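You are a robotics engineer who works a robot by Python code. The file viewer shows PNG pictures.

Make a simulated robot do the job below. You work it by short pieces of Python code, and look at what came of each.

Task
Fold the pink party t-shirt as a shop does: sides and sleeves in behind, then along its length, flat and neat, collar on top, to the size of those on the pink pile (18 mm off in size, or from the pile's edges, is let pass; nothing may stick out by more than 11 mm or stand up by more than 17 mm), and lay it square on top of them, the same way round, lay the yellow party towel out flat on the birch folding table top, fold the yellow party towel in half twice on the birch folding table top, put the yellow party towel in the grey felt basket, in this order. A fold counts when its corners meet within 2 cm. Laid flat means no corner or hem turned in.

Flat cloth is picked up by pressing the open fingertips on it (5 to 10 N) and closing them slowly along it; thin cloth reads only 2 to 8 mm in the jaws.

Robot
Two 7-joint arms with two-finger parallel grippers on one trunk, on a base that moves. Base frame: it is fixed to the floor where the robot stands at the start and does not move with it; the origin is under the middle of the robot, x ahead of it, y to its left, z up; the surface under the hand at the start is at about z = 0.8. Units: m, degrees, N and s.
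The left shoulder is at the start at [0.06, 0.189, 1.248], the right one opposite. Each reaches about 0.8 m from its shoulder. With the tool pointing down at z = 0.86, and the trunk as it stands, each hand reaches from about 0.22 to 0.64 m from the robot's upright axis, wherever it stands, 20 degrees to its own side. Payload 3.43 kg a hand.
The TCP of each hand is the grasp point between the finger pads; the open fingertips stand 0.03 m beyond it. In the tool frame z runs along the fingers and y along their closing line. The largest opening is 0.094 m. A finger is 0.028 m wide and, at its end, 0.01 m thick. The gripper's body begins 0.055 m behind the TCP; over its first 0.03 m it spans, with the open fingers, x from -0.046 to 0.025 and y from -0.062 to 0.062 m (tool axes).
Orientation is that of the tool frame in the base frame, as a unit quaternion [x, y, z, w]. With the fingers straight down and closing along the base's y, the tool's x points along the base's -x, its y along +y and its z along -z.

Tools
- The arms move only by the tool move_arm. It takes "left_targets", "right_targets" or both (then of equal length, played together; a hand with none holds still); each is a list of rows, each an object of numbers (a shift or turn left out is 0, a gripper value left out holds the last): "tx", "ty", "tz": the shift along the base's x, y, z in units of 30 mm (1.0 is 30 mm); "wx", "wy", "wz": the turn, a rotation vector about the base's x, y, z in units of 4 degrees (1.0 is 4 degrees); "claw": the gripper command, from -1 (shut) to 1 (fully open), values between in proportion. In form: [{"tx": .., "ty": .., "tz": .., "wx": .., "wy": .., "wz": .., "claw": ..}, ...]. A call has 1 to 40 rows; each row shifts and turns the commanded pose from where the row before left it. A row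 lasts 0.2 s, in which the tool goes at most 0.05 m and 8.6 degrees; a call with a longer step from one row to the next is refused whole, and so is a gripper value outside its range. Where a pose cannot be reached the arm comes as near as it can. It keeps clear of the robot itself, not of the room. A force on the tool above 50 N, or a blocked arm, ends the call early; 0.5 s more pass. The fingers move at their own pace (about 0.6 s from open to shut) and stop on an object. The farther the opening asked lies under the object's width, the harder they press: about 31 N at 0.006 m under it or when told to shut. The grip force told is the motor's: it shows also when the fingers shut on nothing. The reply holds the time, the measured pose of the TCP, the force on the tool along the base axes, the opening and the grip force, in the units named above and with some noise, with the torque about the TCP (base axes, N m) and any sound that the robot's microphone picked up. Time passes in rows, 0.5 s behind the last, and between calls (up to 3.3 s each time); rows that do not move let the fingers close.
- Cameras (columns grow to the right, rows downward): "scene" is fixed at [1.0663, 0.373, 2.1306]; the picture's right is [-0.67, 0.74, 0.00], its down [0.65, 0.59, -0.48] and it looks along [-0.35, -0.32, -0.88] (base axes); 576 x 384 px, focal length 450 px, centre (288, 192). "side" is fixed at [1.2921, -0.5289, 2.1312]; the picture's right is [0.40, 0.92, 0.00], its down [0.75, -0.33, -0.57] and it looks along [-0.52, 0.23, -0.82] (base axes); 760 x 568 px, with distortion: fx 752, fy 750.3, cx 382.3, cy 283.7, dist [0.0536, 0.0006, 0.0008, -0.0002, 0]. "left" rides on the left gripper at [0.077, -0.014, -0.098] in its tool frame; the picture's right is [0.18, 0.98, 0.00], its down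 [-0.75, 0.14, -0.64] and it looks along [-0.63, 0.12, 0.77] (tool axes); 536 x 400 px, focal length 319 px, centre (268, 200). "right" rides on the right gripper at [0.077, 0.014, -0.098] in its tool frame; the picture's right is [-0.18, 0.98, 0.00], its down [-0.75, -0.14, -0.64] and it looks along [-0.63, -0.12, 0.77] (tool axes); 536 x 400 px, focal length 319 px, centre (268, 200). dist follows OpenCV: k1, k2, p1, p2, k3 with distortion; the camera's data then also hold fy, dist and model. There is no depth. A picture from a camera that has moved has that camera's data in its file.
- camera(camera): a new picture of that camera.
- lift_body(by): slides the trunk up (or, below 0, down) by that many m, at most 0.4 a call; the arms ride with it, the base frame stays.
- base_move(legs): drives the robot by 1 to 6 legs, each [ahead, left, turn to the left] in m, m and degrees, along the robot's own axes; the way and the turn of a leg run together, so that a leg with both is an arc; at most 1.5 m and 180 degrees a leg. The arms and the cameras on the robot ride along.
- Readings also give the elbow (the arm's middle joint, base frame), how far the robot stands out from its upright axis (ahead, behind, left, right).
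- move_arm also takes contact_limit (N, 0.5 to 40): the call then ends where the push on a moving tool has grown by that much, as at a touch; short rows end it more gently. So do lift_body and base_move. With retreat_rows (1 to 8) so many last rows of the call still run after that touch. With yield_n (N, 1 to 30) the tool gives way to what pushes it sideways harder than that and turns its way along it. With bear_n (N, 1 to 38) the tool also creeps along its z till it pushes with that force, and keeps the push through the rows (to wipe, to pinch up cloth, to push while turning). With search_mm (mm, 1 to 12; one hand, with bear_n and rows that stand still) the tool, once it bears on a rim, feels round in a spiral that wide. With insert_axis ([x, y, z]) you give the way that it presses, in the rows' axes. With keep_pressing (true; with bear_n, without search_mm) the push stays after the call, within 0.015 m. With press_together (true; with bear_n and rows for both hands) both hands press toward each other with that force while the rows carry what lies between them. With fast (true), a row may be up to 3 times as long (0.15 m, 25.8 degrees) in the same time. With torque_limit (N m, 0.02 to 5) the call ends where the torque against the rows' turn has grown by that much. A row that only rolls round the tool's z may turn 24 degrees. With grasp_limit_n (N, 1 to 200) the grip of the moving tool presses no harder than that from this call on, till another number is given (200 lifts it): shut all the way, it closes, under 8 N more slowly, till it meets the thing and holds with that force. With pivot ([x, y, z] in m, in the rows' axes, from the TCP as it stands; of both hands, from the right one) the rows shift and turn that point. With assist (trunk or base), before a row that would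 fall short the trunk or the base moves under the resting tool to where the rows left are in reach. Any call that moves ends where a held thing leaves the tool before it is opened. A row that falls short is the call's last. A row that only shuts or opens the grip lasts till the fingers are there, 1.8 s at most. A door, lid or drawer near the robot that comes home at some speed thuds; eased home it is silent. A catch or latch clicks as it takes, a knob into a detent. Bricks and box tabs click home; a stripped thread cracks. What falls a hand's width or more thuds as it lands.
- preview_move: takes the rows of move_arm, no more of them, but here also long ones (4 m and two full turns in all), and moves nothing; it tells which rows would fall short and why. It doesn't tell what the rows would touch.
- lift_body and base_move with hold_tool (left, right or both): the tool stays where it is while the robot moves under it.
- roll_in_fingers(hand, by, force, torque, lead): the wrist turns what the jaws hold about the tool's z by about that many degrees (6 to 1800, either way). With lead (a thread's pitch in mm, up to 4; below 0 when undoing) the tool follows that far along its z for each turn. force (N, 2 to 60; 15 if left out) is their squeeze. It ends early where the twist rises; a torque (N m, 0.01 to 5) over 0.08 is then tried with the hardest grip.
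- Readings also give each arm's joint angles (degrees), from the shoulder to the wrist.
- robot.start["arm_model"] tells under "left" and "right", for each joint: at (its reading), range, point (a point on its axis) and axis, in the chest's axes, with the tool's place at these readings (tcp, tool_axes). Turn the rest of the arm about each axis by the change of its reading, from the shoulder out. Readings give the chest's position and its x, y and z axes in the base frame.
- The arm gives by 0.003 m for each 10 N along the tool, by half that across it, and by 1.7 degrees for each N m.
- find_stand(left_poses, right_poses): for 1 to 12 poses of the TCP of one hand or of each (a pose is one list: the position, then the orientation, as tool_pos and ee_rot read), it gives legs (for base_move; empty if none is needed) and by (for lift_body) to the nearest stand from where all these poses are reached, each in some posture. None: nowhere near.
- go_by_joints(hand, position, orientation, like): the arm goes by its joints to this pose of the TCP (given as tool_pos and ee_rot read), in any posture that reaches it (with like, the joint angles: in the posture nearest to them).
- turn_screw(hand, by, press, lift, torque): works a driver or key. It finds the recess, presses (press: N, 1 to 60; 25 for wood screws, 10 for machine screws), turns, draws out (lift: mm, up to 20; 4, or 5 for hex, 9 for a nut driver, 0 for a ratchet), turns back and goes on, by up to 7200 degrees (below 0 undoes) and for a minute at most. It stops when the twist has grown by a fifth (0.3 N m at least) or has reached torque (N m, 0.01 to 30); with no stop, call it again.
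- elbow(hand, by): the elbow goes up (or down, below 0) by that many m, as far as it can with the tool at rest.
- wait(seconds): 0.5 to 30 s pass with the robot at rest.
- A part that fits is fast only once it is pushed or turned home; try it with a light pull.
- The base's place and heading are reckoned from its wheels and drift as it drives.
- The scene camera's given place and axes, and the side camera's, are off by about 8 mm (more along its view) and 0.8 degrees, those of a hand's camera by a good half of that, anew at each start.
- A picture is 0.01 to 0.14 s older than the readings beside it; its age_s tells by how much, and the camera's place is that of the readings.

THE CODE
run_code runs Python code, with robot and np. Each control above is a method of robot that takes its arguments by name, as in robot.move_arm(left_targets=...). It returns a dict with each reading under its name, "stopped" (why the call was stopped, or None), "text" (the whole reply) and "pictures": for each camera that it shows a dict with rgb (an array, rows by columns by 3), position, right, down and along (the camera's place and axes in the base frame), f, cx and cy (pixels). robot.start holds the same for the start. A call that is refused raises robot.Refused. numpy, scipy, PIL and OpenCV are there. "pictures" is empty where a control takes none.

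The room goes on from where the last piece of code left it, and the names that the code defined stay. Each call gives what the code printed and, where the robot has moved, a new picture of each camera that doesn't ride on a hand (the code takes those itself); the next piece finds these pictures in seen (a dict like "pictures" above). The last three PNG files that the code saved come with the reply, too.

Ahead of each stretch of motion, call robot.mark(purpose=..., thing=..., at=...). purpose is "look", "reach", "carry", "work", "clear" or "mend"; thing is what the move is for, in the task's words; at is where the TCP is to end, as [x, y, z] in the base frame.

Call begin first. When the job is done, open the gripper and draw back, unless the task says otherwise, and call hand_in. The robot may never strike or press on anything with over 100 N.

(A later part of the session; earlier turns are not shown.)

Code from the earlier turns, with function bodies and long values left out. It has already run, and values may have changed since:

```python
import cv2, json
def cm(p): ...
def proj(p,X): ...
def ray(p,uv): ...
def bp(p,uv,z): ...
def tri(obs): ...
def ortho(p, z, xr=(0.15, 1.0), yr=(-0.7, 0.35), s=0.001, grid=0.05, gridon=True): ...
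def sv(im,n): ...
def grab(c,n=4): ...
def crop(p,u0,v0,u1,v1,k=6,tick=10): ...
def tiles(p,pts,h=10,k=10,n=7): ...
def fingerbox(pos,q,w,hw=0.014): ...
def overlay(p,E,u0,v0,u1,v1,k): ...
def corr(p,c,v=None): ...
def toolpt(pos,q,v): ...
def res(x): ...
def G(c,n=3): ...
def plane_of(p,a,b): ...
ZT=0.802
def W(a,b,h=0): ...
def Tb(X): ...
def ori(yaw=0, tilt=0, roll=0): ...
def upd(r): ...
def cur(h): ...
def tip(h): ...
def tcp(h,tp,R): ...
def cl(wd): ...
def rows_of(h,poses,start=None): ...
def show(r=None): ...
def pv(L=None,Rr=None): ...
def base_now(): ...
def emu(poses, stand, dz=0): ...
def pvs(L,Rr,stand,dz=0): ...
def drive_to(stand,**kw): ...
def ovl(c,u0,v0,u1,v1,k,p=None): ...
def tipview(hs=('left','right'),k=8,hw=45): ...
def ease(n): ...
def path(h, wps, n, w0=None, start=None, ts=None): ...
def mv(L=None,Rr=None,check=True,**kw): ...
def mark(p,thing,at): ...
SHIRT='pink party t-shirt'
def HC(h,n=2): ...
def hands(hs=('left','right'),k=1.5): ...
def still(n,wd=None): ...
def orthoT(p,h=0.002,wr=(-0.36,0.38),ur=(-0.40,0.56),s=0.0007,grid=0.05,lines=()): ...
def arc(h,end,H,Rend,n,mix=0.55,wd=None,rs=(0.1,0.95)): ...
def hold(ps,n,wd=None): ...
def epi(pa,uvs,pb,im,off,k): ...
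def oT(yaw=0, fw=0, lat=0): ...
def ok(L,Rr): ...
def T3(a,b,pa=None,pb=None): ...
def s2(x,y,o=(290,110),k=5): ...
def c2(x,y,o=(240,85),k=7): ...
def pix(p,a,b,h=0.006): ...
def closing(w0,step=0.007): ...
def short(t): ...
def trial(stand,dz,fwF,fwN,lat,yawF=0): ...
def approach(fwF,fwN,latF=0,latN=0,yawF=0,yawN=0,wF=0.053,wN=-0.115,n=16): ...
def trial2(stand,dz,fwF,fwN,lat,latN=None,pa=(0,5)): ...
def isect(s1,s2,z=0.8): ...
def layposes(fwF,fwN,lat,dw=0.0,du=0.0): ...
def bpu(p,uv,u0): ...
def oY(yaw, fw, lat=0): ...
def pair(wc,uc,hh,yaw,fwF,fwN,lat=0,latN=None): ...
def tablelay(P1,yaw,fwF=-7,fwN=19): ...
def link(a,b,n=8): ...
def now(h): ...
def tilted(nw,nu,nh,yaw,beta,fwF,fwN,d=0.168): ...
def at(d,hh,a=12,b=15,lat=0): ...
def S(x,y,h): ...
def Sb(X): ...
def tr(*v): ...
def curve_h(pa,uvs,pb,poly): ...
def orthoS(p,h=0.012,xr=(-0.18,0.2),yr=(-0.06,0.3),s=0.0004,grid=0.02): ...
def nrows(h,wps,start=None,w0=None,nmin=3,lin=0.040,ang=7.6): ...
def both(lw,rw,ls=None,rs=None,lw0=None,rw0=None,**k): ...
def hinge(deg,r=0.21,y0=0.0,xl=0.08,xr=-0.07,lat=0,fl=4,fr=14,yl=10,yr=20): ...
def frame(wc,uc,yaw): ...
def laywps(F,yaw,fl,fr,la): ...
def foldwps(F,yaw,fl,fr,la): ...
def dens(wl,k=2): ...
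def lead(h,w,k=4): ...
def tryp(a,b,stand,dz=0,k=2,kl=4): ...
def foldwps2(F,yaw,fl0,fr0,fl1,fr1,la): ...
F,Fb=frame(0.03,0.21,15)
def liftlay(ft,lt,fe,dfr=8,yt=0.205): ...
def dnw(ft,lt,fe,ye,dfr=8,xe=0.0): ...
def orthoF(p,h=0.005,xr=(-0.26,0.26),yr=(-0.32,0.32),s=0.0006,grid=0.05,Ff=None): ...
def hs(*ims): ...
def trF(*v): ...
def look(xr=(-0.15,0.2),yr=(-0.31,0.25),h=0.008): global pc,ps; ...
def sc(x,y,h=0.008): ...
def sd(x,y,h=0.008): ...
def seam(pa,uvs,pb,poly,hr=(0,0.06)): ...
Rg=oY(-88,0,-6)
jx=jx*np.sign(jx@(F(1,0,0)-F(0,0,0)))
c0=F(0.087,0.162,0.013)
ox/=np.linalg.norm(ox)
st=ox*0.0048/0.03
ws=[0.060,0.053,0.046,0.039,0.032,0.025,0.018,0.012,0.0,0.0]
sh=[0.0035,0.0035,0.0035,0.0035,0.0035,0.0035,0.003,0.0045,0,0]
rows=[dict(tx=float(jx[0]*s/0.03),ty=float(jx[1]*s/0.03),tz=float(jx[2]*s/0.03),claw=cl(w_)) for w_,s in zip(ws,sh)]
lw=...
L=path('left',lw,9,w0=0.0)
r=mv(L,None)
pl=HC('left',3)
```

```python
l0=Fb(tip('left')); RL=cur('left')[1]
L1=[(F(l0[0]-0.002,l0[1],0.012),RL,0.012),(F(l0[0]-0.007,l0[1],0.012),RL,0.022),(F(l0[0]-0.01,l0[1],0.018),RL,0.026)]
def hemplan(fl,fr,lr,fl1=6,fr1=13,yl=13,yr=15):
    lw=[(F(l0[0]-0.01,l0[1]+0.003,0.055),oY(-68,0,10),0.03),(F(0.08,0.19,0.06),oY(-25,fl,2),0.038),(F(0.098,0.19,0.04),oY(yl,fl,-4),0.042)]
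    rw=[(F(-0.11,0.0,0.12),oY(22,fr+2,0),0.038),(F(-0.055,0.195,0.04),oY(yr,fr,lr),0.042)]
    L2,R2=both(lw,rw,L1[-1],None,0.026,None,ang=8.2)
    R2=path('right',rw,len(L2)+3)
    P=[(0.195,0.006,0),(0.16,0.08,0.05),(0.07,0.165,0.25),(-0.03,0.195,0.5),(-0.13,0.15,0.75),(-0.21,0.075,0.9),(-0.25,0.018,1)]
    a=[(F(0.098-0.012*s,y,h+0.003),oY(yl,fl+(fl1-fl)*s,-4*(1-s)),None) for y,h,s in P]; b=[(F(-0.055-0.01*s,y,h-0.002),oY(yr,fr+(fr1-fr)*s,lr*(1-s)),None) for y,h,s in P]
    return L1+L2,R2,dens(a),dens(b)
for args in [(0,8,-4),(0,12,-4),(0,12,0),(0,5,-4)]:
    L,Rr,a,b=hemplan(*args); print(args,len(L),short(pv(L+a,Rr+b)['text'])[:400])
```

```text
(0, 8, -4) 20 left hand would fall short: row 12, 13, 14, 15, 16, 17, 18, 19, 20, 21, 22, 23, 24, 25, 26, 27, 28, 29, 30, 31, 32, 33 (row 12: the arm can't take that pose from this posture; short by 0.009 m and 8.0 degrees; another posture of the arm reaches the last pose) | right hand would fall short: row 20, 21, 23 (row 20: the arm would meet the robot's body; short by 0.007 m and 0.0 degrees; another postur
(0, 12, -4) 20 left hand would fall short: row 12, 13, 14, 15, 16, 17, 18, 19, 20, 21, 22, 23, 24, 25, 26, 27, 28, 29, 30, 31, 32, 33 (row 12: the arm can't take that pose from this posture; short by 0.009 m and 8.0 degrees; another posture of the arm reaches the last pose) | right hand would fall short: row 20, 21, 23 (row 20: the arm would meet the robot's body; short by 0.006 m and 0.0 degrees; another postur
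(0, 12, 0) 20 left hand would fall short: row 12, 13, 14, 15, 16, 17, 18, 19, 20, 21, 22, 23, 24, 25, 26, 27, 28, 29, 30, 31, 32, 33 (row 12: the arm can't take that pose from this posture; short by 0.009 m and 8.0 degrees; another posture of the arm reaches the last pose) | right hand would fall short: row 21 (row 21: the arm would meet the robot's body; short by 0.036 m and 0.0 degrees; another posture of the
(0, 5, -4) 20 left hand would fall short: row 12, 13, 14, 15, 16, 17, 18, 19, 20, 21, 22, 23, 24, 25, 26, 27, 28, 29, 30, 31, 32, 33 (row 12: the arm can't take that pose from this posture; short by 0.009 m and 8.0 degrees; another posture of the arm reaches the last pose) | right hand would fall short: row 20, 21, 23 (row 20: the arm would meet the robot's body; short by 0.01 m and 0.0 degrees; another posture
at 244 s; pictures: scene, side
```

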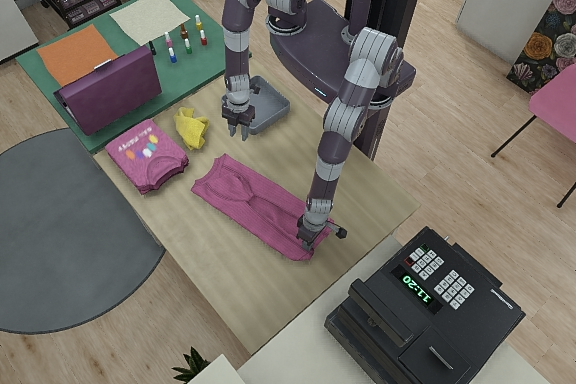

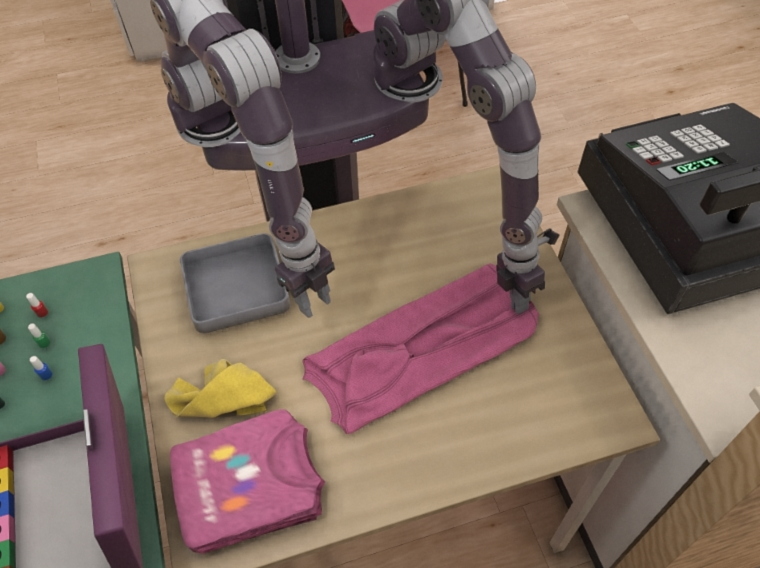

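```python
Lup=path('left',[(F(l0[0]-0.008,l0[1],0.05),oY(-76,0,5),0.03),(F(0.085,0.16,0.065),oY(-68,0,-7),0.034)],5,w0=0.026,start=L1[-1])
def hemplan2(du,fl,fr,lr,fl1=6,fr1=13,yl=13,yr=15):
    sh=W(0,du,0)-W(0,0,0); stand=(-0.374,0.068+du,-0.37)
    ls=(Lup[-1][0]+sh,Lup[-1][1]); rs=(tip('right')+sh,cur('right')[1])
    lw=[(F(0.10,0.20,0.06),oY(-25,fl-2,-5),0.038),(F(0.098,0.19,0.04),oY(yl,fl,-4),0.042)]
    rw=[(F(-0.10,0.02,0.11),oY(22,fr+2,0),0.038),(F(-0.055,0.195,0.04),oY(yr,fr,lr),0.042)]
    L2,R2=both(lw,rw,ls,rs,0.034,None,ang=8.2)
    P=[(0.195,0.006,0),(0.16,0.08,0.05),(0.07,0.165,0.25),(-0.03,0.195,0.5),(-0.13,0.15,0.75),(-0.21,0.075,0.9),(-0.25,0.018,1)]
    a=[(F(0.098-0.012*s,y,h+0.003),oY(yl,fl+(fl1-fl)*s,-4*(1-s)),None) for y,h,s in P]; b=[(F(-0.055-0.01*s,y,h-0.002),oY(yr,fr+(fr1-fr)*s,lr*(1-s)),None) for y,h,s in P]
    un=lambda Q_:[(p-sh,R,w_) for p,R,w_ in Q_]
    A=[L1[-1]]+Lup[1::2]+[Lup[-1]]; return A+un(L2+dens(a)),[(tip('right'),cur('right')[1],None)]*len(A)+un(R2+dens(b))
for args in [(0.05,0,8,-4),(0.05,0,12,-4),(0.035,0,10,-4),(0.065,0,8,-4),(0.05,0,5,-4,8,13)]:
    L,Rr=hemplan2(*args); print(args,len(L),short(pv(L,Rr)['text'])[:400])
```

```text
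(0.05, 0, 8, -4) 32 left hand would fall short: row 32 (row 32: joint 6 at its end (1 is at the shoulder); short by 0.024 m and 0.0 degrees; the last pose is in reach with the trunk moved by -0.1 m)
(0.05, 0, 12, -4) 32 left hand would fall short: row 32 (row 32: joint 6 at its end (1 is at the shoulder); short by 0.024 m and 0.0 degrees; the last pose is in reach with the trunk moved by -0.1 m)
(0.035, 0, 10, -4) 32 left hand would fall short: row 32 (row 32: joint 6 at its end (1 is at the shoulder); short by 0.011 m and 0.0 degrees; the last pose is in reach with the trunk moved by -0.05 m)
(0.065, 0, 8, -4) 31 left hand would fall short: row 31 (row 31: joint 6 at its end (1 is at the shoulder); short by 0.036 m and 0.0 degrees)
(0.05, 0, 5, -4, 8, 13) 32 left hand would fall short: row 32 (row 32: the arm would meet the robot's body; short by 0.016 m and 0.0 degrees; the last pose is in reach with the trunk moved by -0.05 m)
at 244 s; pictures: scene, side
```

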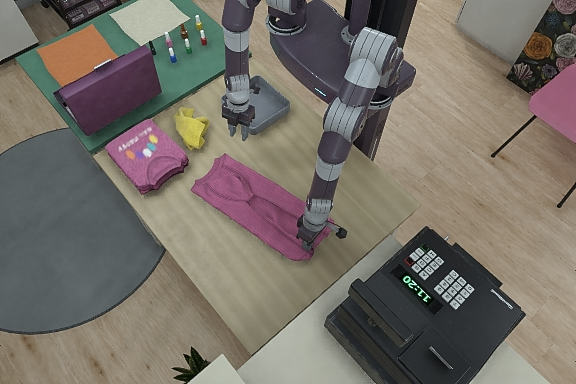

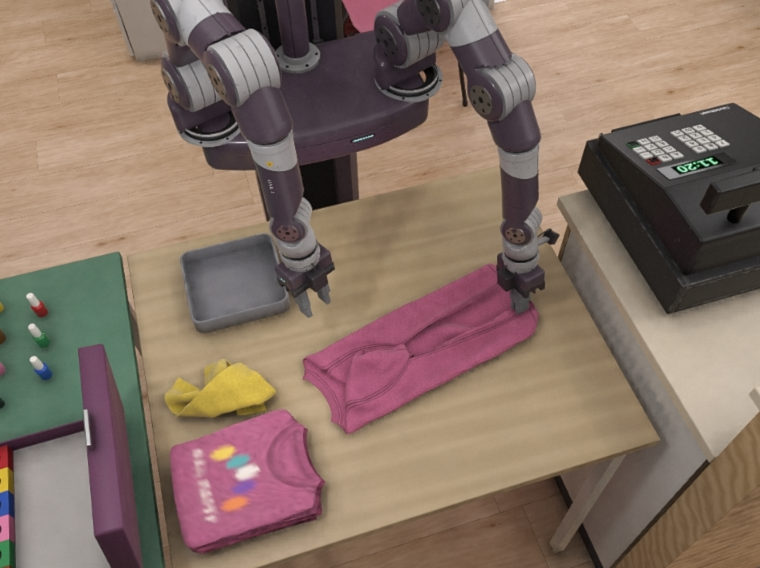

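```python
mark('clear',SHIRT,Lup[-1][0]); r=mv(L1+Lup,None)
mark('reach',SHIRT,F(0.098,0.19,0.04)); r=drive_to((-0.374,0.108,-0.37)); show(r)
look()
print(Fb(tip('left')),Fb(tip('right')))
```

```text
left tip [0.0712 0.3866 0.0646] F [-0.5, 0.3, 0.9] w 0.0335 gf 0.1 J [19.1, 62.2, 17.9, 78.5, 1.4, 28.3, -87.9]
right tip [-0.0223 -0.0214  0.1179] F [0.6, -0.3, 0.1] w 0.034 gf 0.0 J [-18.2, 14.8, 66.1, 91.8, -51.4, -1.2, 44.6]
t 246.1 base [0.1778, -0.2192, -6.9] chest [0.1809, -0.2176, 1.273]
left tip [0.0708 0.4287 0.0648] F [-0.8, -0.3, 1.0] w 0.0335 gf 0.0 J [18.9, 62.0, 18.0, 78.6, 1.1, 28.1, -87.5]
right tip [-0.0225  0.0206  0.1183] F [1.0, -0.5, -0.3] w 0.034 gf 0.0 J [-18.0, 15.2, 65.6, 92.2, -51.6, -1.5, 44.5]
t 247.6 base [0.184, -0.1791, -6.5] chest [0.1855, -0.1766, 1.2731]
[0.09598503 0.20071686 0.06481608] [-0.09971015 -0.16934312  0.11829409]
at 248 s; pictures: scene, side, a.png, b.png
```

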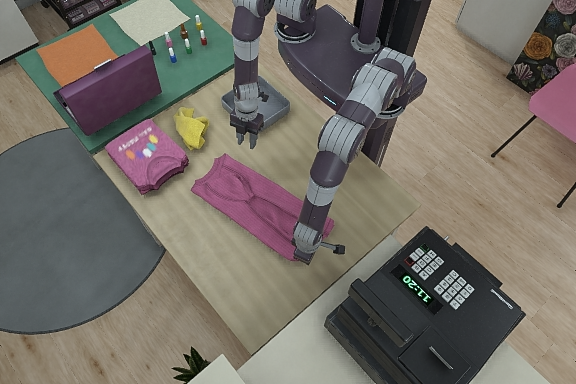

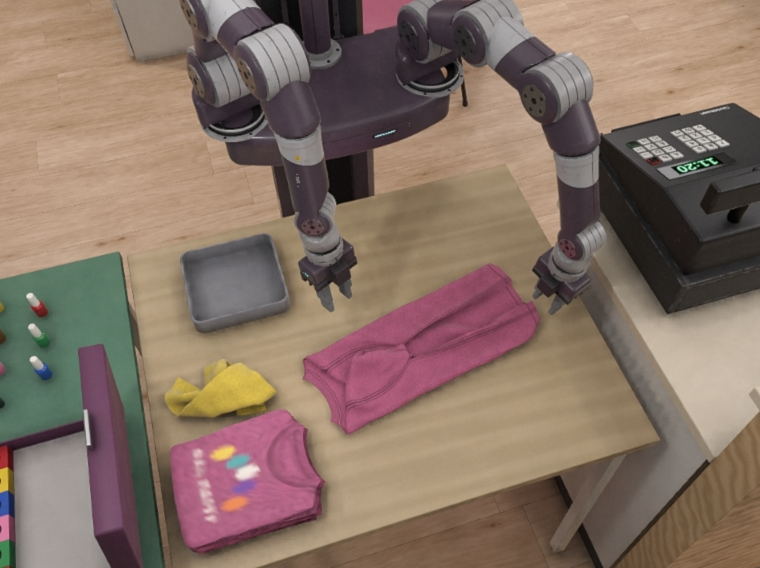

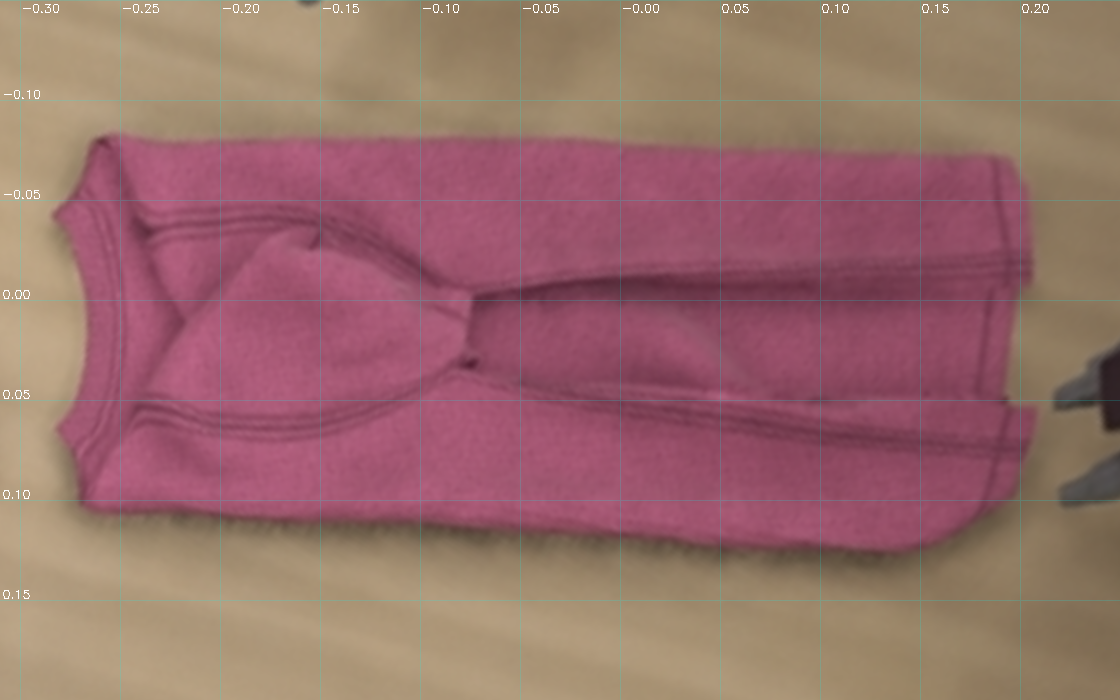

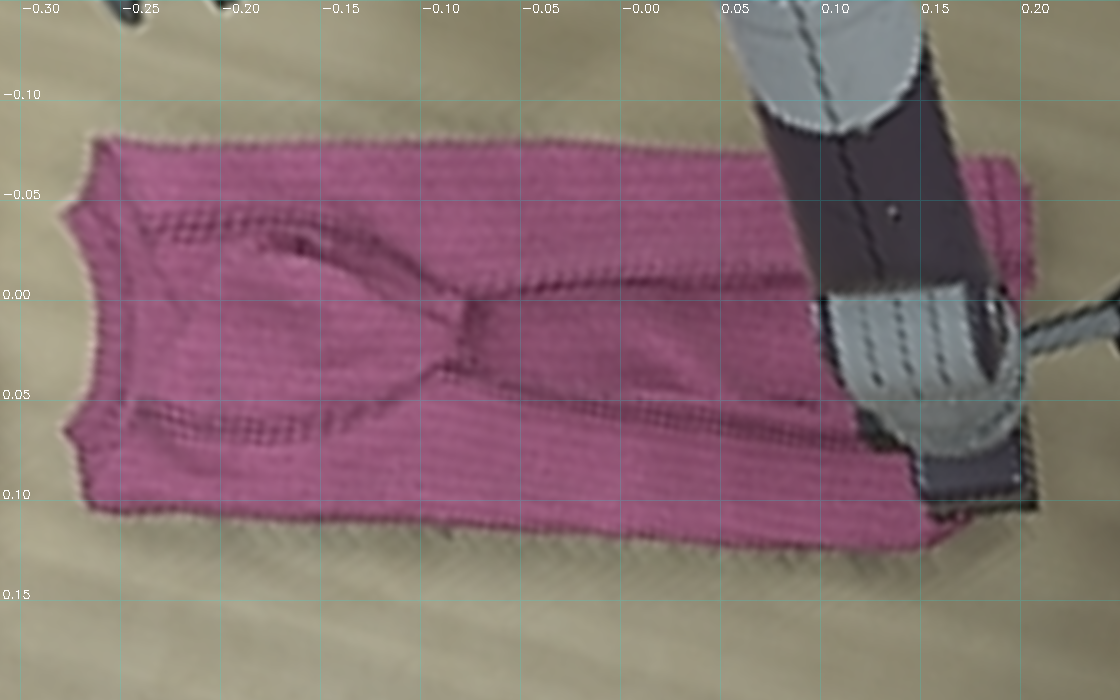

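```python
lw=[(F(0.095,0.2,0.06),oY(-25,-2,-5),0.04),(F(0.09,0.196,0.03),oY(11,-1,-4),0.044)]
rw=[(F(-0.09,0.04,0.10),oY(20,13,0),0.04),(F(-0.056,0.207,0.027),oY(15,12,-4),0.044)]
L,Rr=both(lw,rw,ang=8.2)
P=[(0.2,0.004,0),(0.222,0.015,0),(0.16,0.08,0.05),(0.07,0.165,0.25),(-0.015,0.205,0.5),(-0.10,0.165,0.7),(-0.17,0.10,0.85),(-0.232,0.018,1)]
a=[(F(0.09-0.006*s,y-0.008,h+0.003),oY(12,-1+7*s,-4*(1-s)),None) for y,h,s in P]; b=[(F(-0.056-0.006*s,y+0.003,h-0.002),oY(15,12+5*s,-4*(1-s)),None) for y,h,s in P]
print(len(L),short(pv(L+dens(a),Rr+dens(b))['text']))
o=ok(L,Rr)
if o[0]:
    mark('reach',SHIRT,L[-1][0]); r=mv(L,Rr)
    pl=HC('left',3); pr=HC('right',2)
    sv(np.vstack([crop(pl,110,20,420,220,3),crop(pr,110,20,420,220,3)]),'c.png')
    sv(hs(orthoF(pl,0.005,xr=(0.03,0.15),yr=(0.12,0.24),s=0.00025,grid=0.01),orthoF(pr,0.005,xr=(-0.11,0.01),yr=(0.12,0.24),s=0.00025,grid=0.01)),'a.png')
```

```text
16 right hand would fall short: row 19, 21, 30, 31 (row 19: the arm would meet the robot's body; short by 0.011 m and 0.0 degrees; another posture of the arm reaches the last pose)
left tip [0.0665 0.4225 0.0302] F [0.1, 0.1, 0.3] w 0.0435 gf 0.0 J [20.1, 64.1, 21.3, 80.0, 13.4, 16.6, -22.0]
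right tip [-0.0768  0.3954  0.0266] F [0.6, -0.2, 0.2] w 0.043 gf 0.1 J [-69.0, 76.1, 33.9, 24.7, -18.0, 42.5, 67.0]
t 251.9 base [0.184, -0.1793, -6.5] chest [0.1855, -0.1752, 1.273]
at 252 s; pictures: scene, side, c.png, a.png
```

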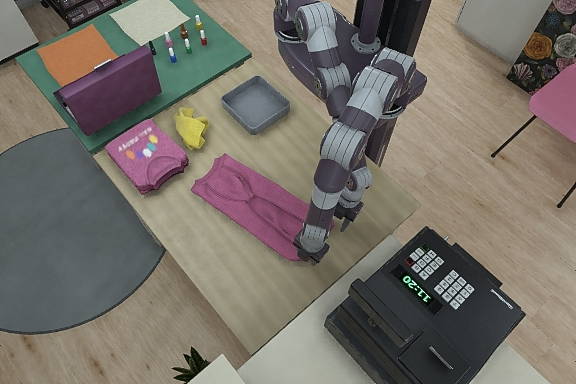

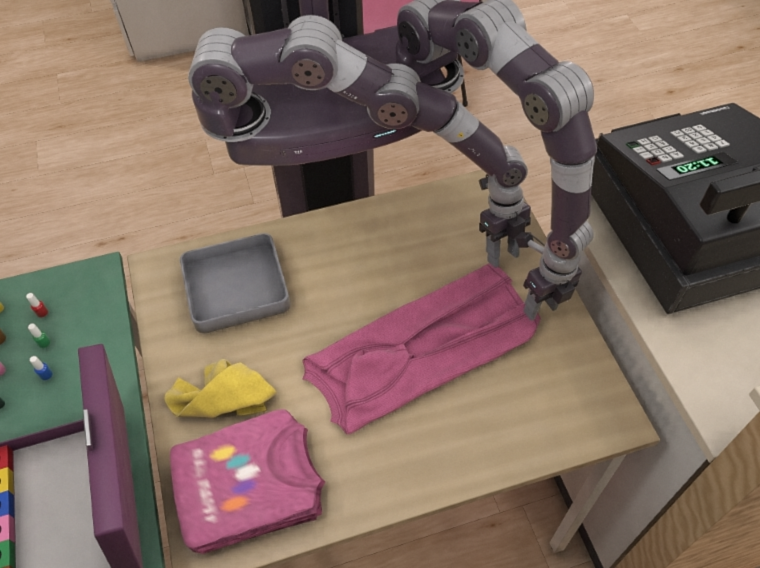

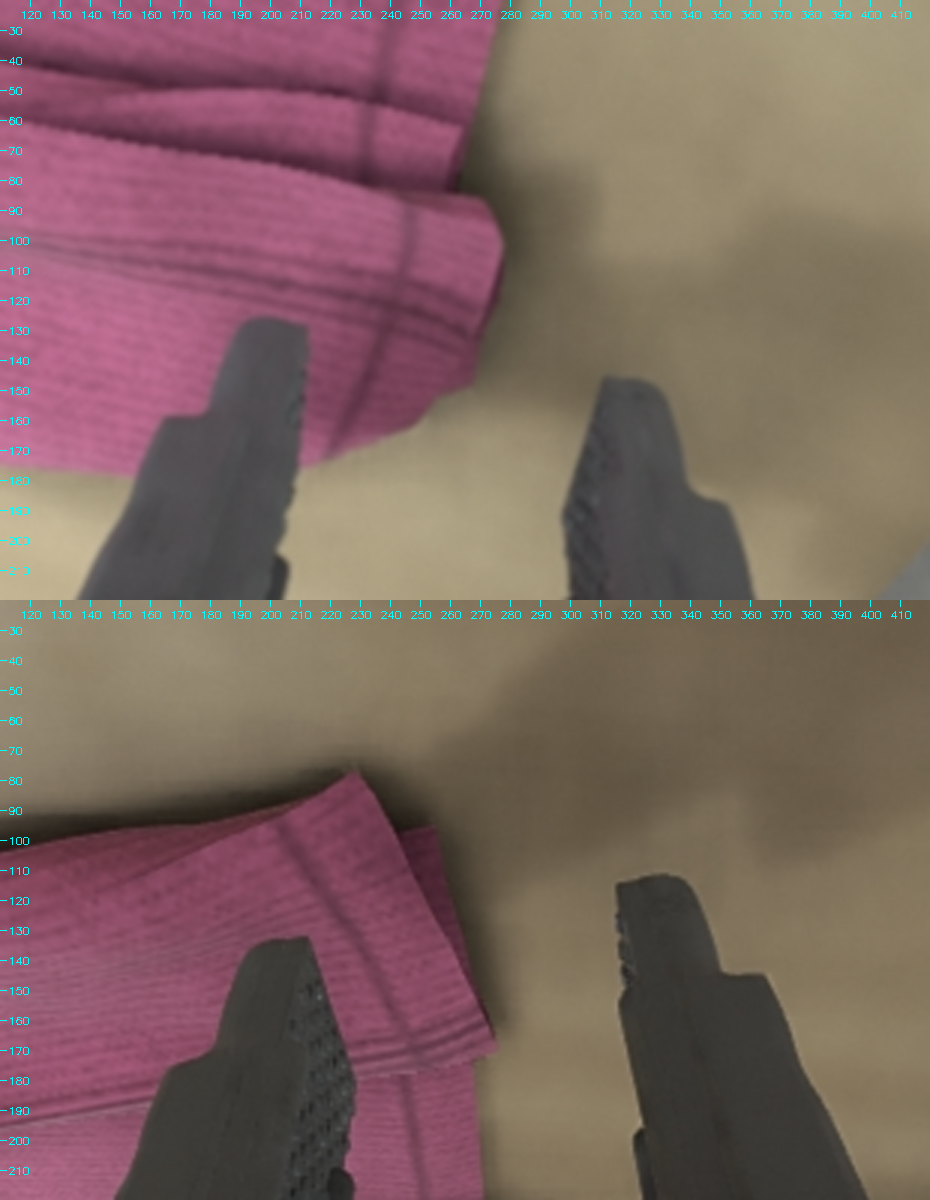

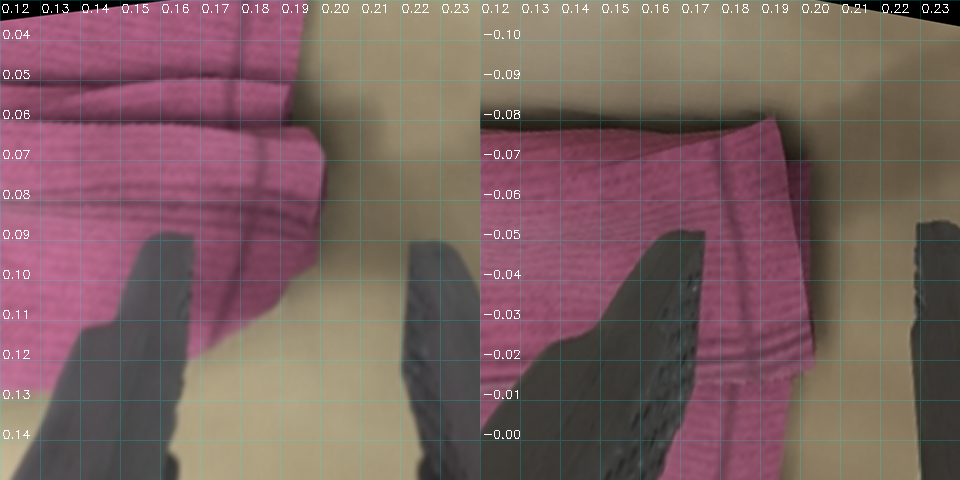

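```python
L,Rr=both([(F(0.09,0.193,0.010),oY(10,-1,-4),None)],[(F(-0.056,0.204,0.005),oY(15,12,-4),None)],lin=0.02)
mark('reach',SHIRT,L[-1][0]); r=mv(L,Rr)
rows=still(4)+closing(0.043,0.006)+still(1)
r=upd(robot.move_arm(left_targets=rows,right_targets=rows,bear_n=6)); show(r); print(r['stopped'])
pl=HC('left',3); pr=HC('right',2)
sv(np.vstack([crop(pl,140,50,400,220,4),crop(pr,140,50,400,220,4)]),'c.png')
print(Fb(tip('left')),Fb(tip('right'))); look()
```

```text
left tip [0.0674 0.4198 0.0098] F [0.3, -0.1, 0.0] w 0.0435 gf 0.1 J [19.6, 67.0, 21.3, 77.6, 13.2, 16.0, -22.2]
right tip [-0.0774  0.3925  0.0051] F [0.6, -0.4, 0.1] w 0.043 gf 0.0 J [-68.9, 83.4, 18.9, 37.1, -19.2, 38.6, 68.7]
t 253.4 base [0.184, -0.1793, -6.5] chest [0.1852, -0.1754, 1.2691]
left tip [0.0672 0.4191 0.0058] F [-0.2, -0.4, 6.4] w 0.0055 gf 5.6 J [19.6, 68.2, 20.9, 76.6, 12.8, 16.6, -21.9]
right tip [-0.0754  0.3925 -0.0009] F [1.3, -0.9, 6.6] w 0.0035 gf 7.9 J [-68.8, 85.5, 17.8, 35.5, -19.5, 39.1, 68.3]
t 261.4 base [0.184, -0.1793, -6.5] chest [0.1843, -0.1762, 1.2693]
None
[0.09006298 0.19233601 0.00577421] [-0.05454955  0.20350641 -0.00087195]
at 261 s; pictures: scene, side, c.png, a.png, b.png
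```

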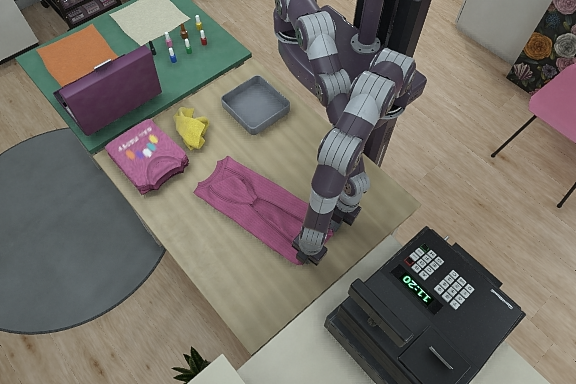

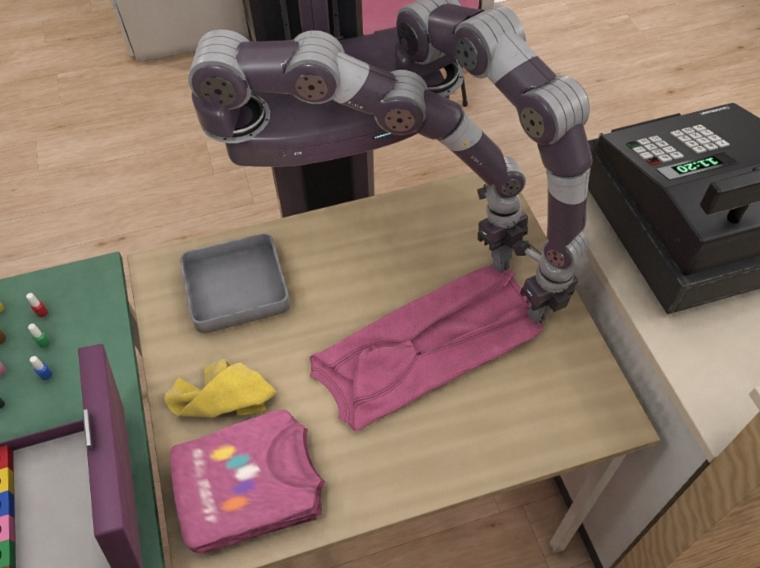

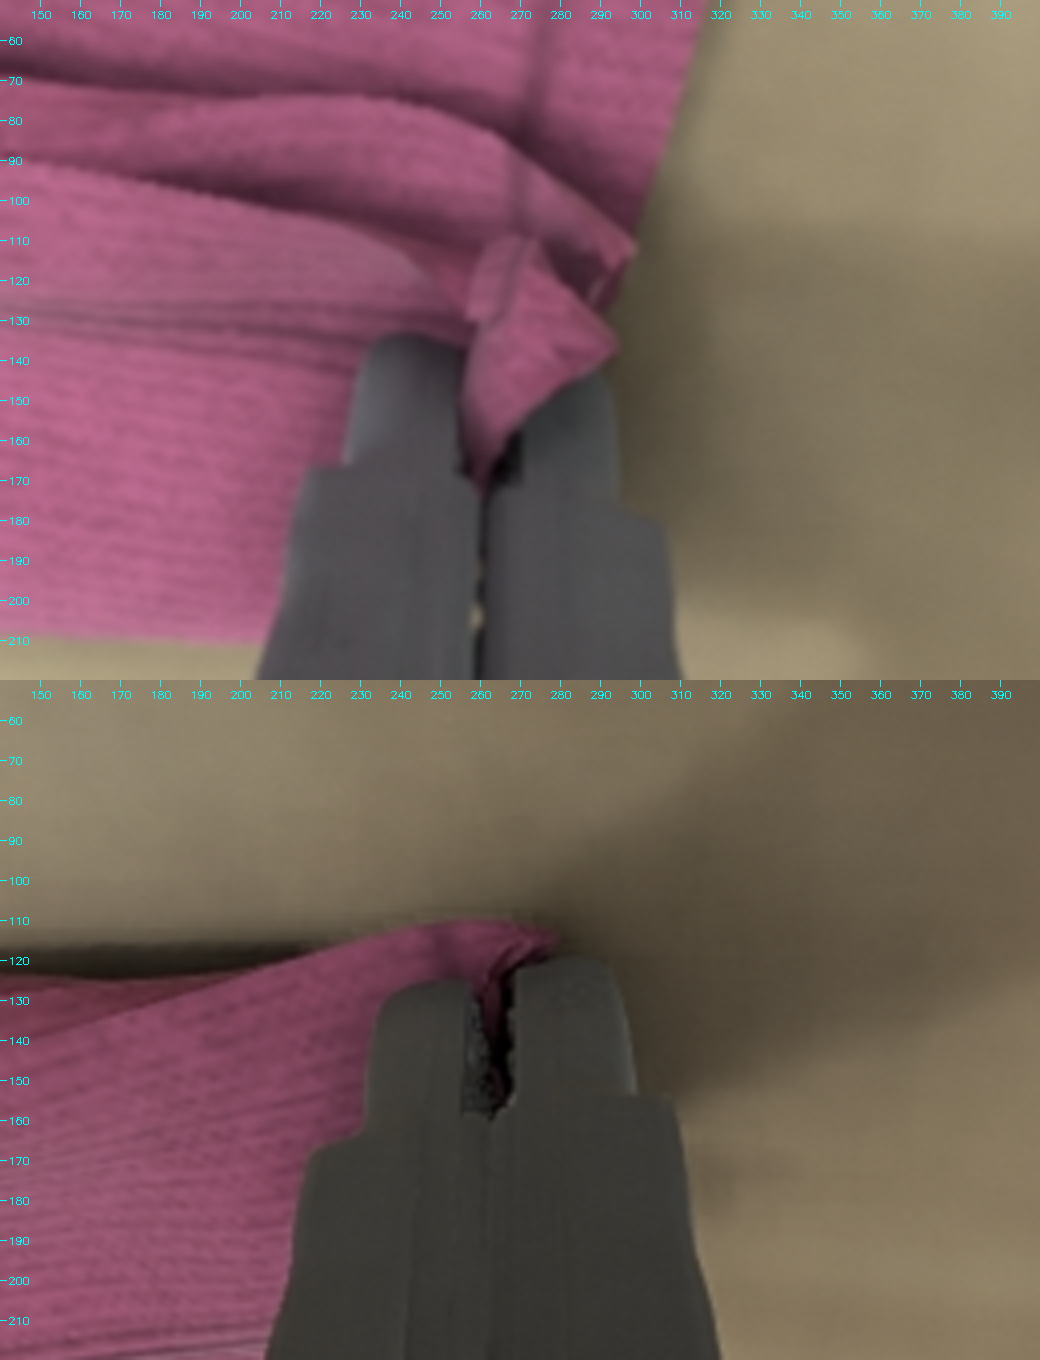

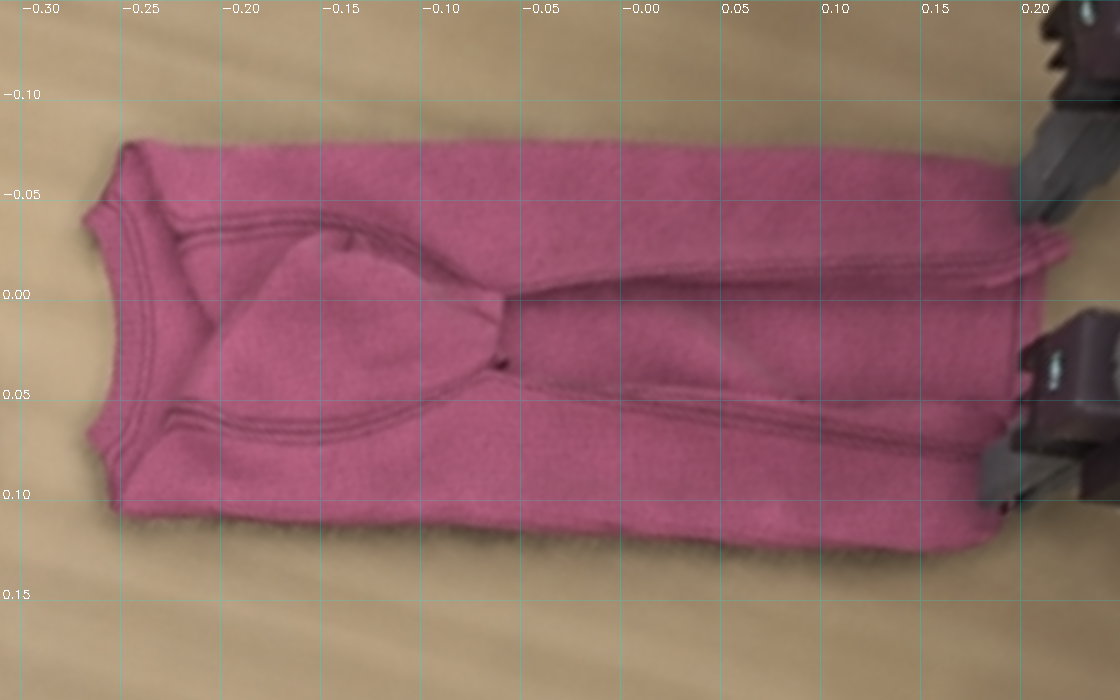

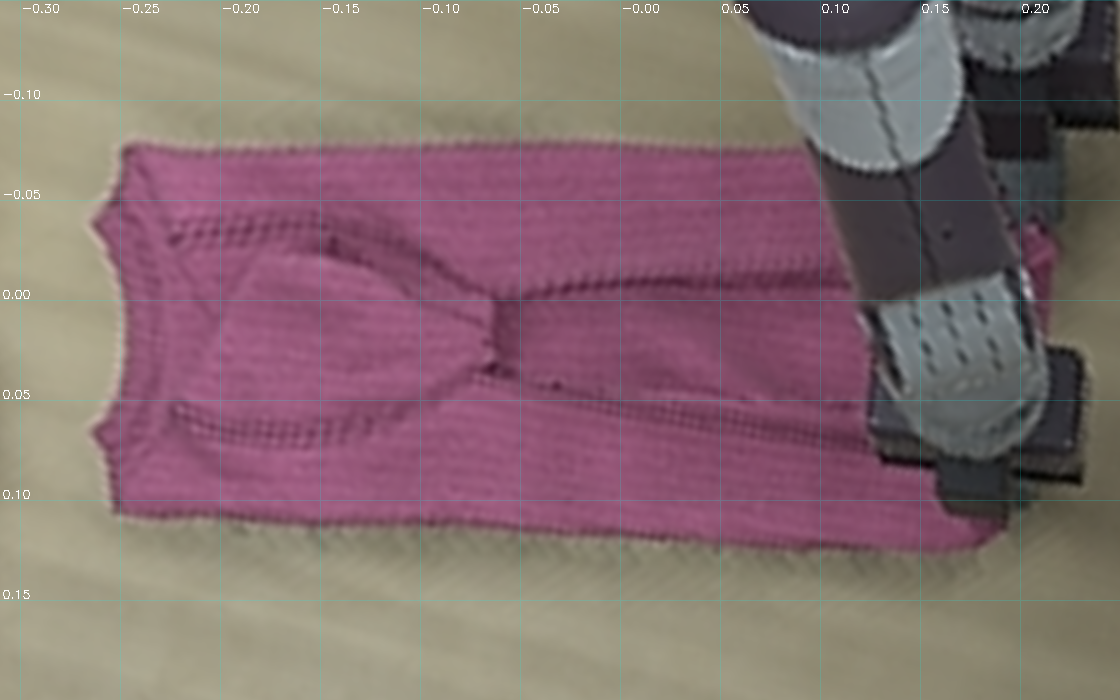

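```python
def foldp(fl1,fr1,lend=0,hend=0.028,yend=-0.228):
    P=[(0.185,0.03,0.02),(0.14,0.085,0.08),(0.065,0.16,0.27),(-0.02,0.2,0.5),(-0.105,0.162,0.72),(-0.175,0.098,0.88),(yend,hend,1)]
    a=[(F(0.091-0.011*s,y-0.009*(1-s)-0.001,h+0.003),oY(10+3*s,-1+(fl1+1)*s,-4*(1-s)+lend*s),0.0) for y,h,s in P]
    b=[(F(-0.056-0.012*s,y+0.002*(1-s),h-0.002),oY(15,12+(fr1-12)*s,-4*(1-s)+lend*s),0.0) for y,h,s in P]
    return a,b
for args in [(4,14,0),(2,12,0),(6,15,0),(0,10,0),(4,12,-3)]:
    a,b=foldp(*args); L,Rr=both(a,b,lw0=0.0,rw0=0.0,lin=0.036)
    ea=[(F(0.08,-0.238,0.015),a[-1][1],None)]; eb=[(F(-0.068,-0.237,0.010),b[-1][1],None)]
    o=ok(L+ea,Rr+eb); print(args,len(L),short(o[1])[:350])
    if o[0]: break
if o[0]:
    mark('work',SHIRT,L[-1][0]); r=mv(L,Rr); look(yr=(-0.31,0.05),h=0.012)
    pl=HC('left',3); pr=HC('right',2)
    sv(np.vstack([cv2.resize(pl['rgb'],None,fx=1.6,fy=1.6,interpolation=cv2.INTER_CUBIC),cv2.resize(pr['rgb'],None,fx=1.6,fy=1.6,interpolation=cv2.INTER_CUBIC)]),'c.png')
```

```text
(4, 14, 0) 24 left hand would fall short: row 25 (row 25: joint 6 at its end (1 is at the shoulder); short by 0.007 m and 0.0 degrees; the last pose is in reach with the trunk moved by -0.15 m)
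(2, 12, 0) 24 left hand would fall short: row 25 (row 25: joint 6 at its end (1 is at the shoulder); short by 0.018 m and 0.0 degrees)
(6, 15, 0) 24 every row is in reach
left tip [0.1667 0.0097 0.0306] F [0.2, 0.3, 0.5] w 0.005 gf 4.6 J [-32.8, 92.8, 0.1, 38.4, -6.5, 44.4, 50.2]
right tip [ 0.0235 -0.0283  0.0237] F [0.6, -0.2, 0.2] w 0.0029 gf 5.8 J [-7.2, 23.5, 94.4, 49.9, -42.9, -3.4, 35.6]
t 267.4 base [0.184, -0.1793, -6.5] chest [0.1853, -0.179, 1.27]
at 267 s; pictures: scene, side, a.png, b.png, c.png
```

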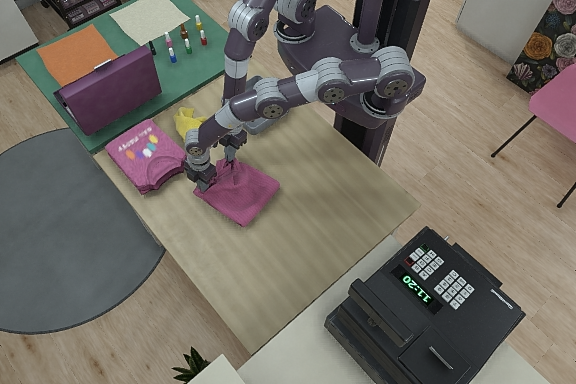

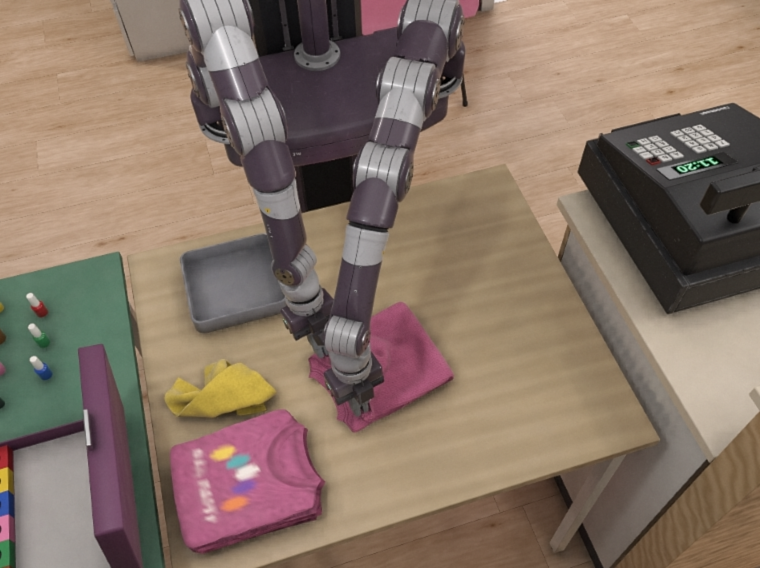

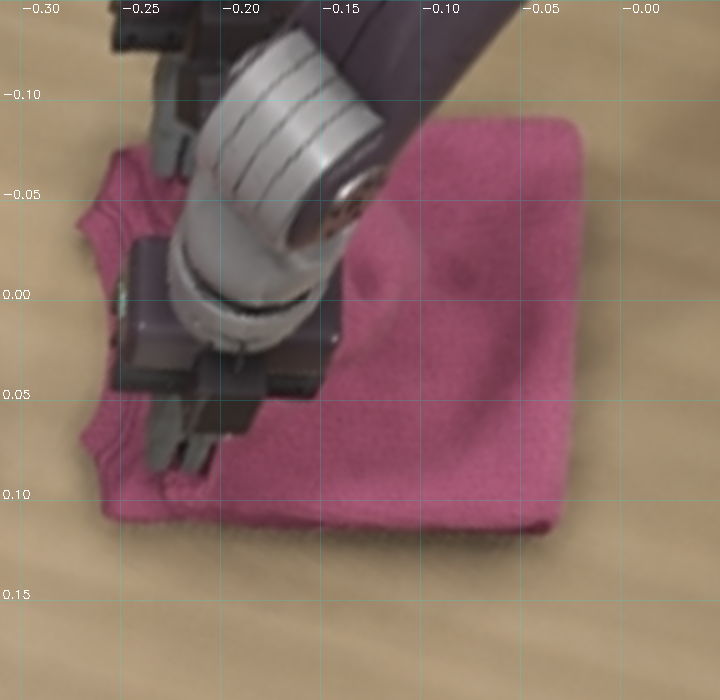

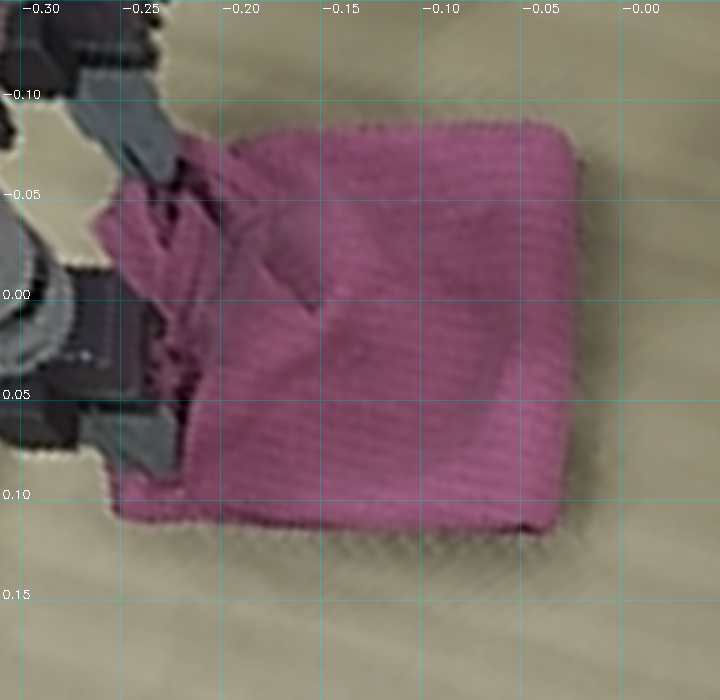

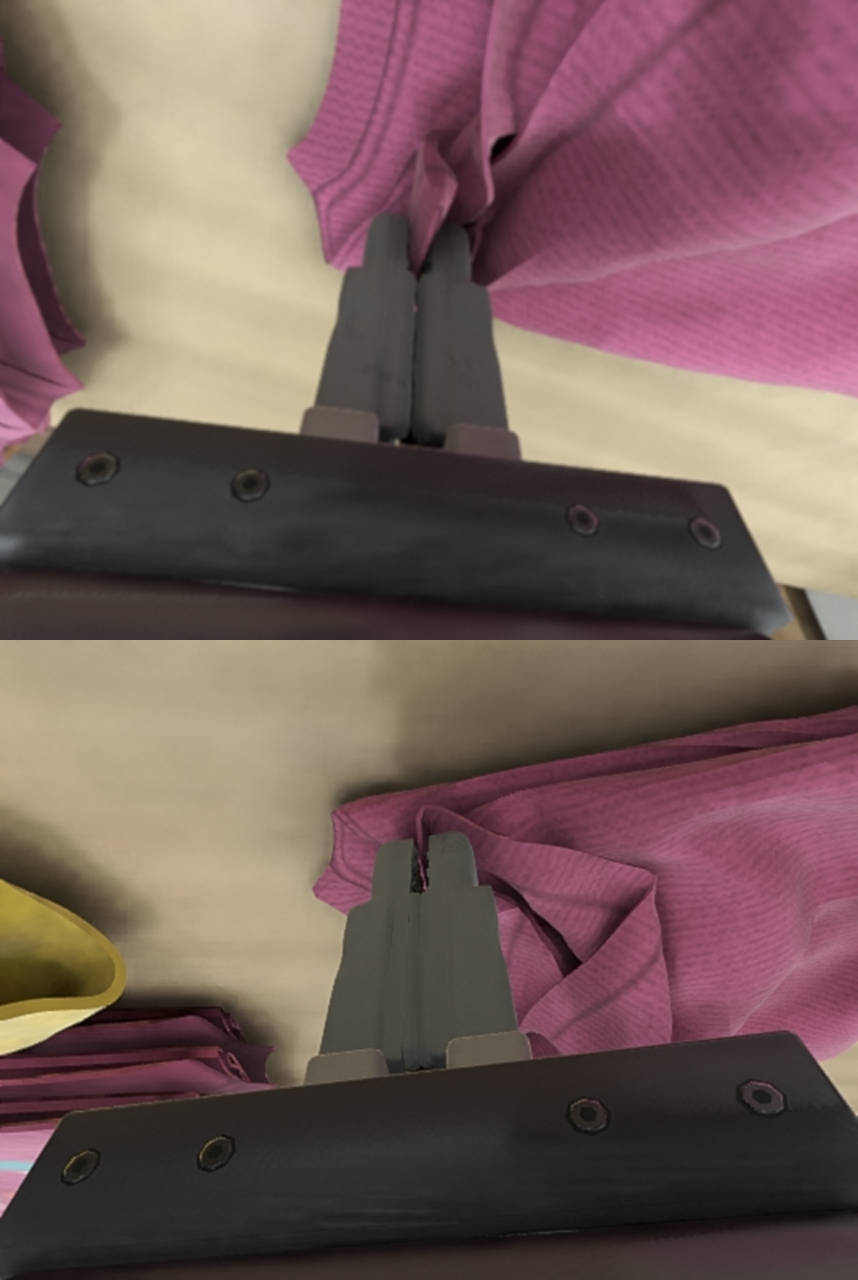

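```python
pc=G('scene',10); sv(crop(pc,185,140,290,232,10),'a.png')
sv(crop(pr,180,70,480,290,4),'b.png'); pl=HC('left',6); sv(crop(pl,160,0,460,220,4),'c.png')
print(Fb(tip('left')),Fb(tip('right')))
```

```text
[ 0.08021011 -0.2288275   0.03058245] [-0.06799154 -0.22851822  0.0236936 ]
at 267 s; pictures: a.png, b.png, c.png
```

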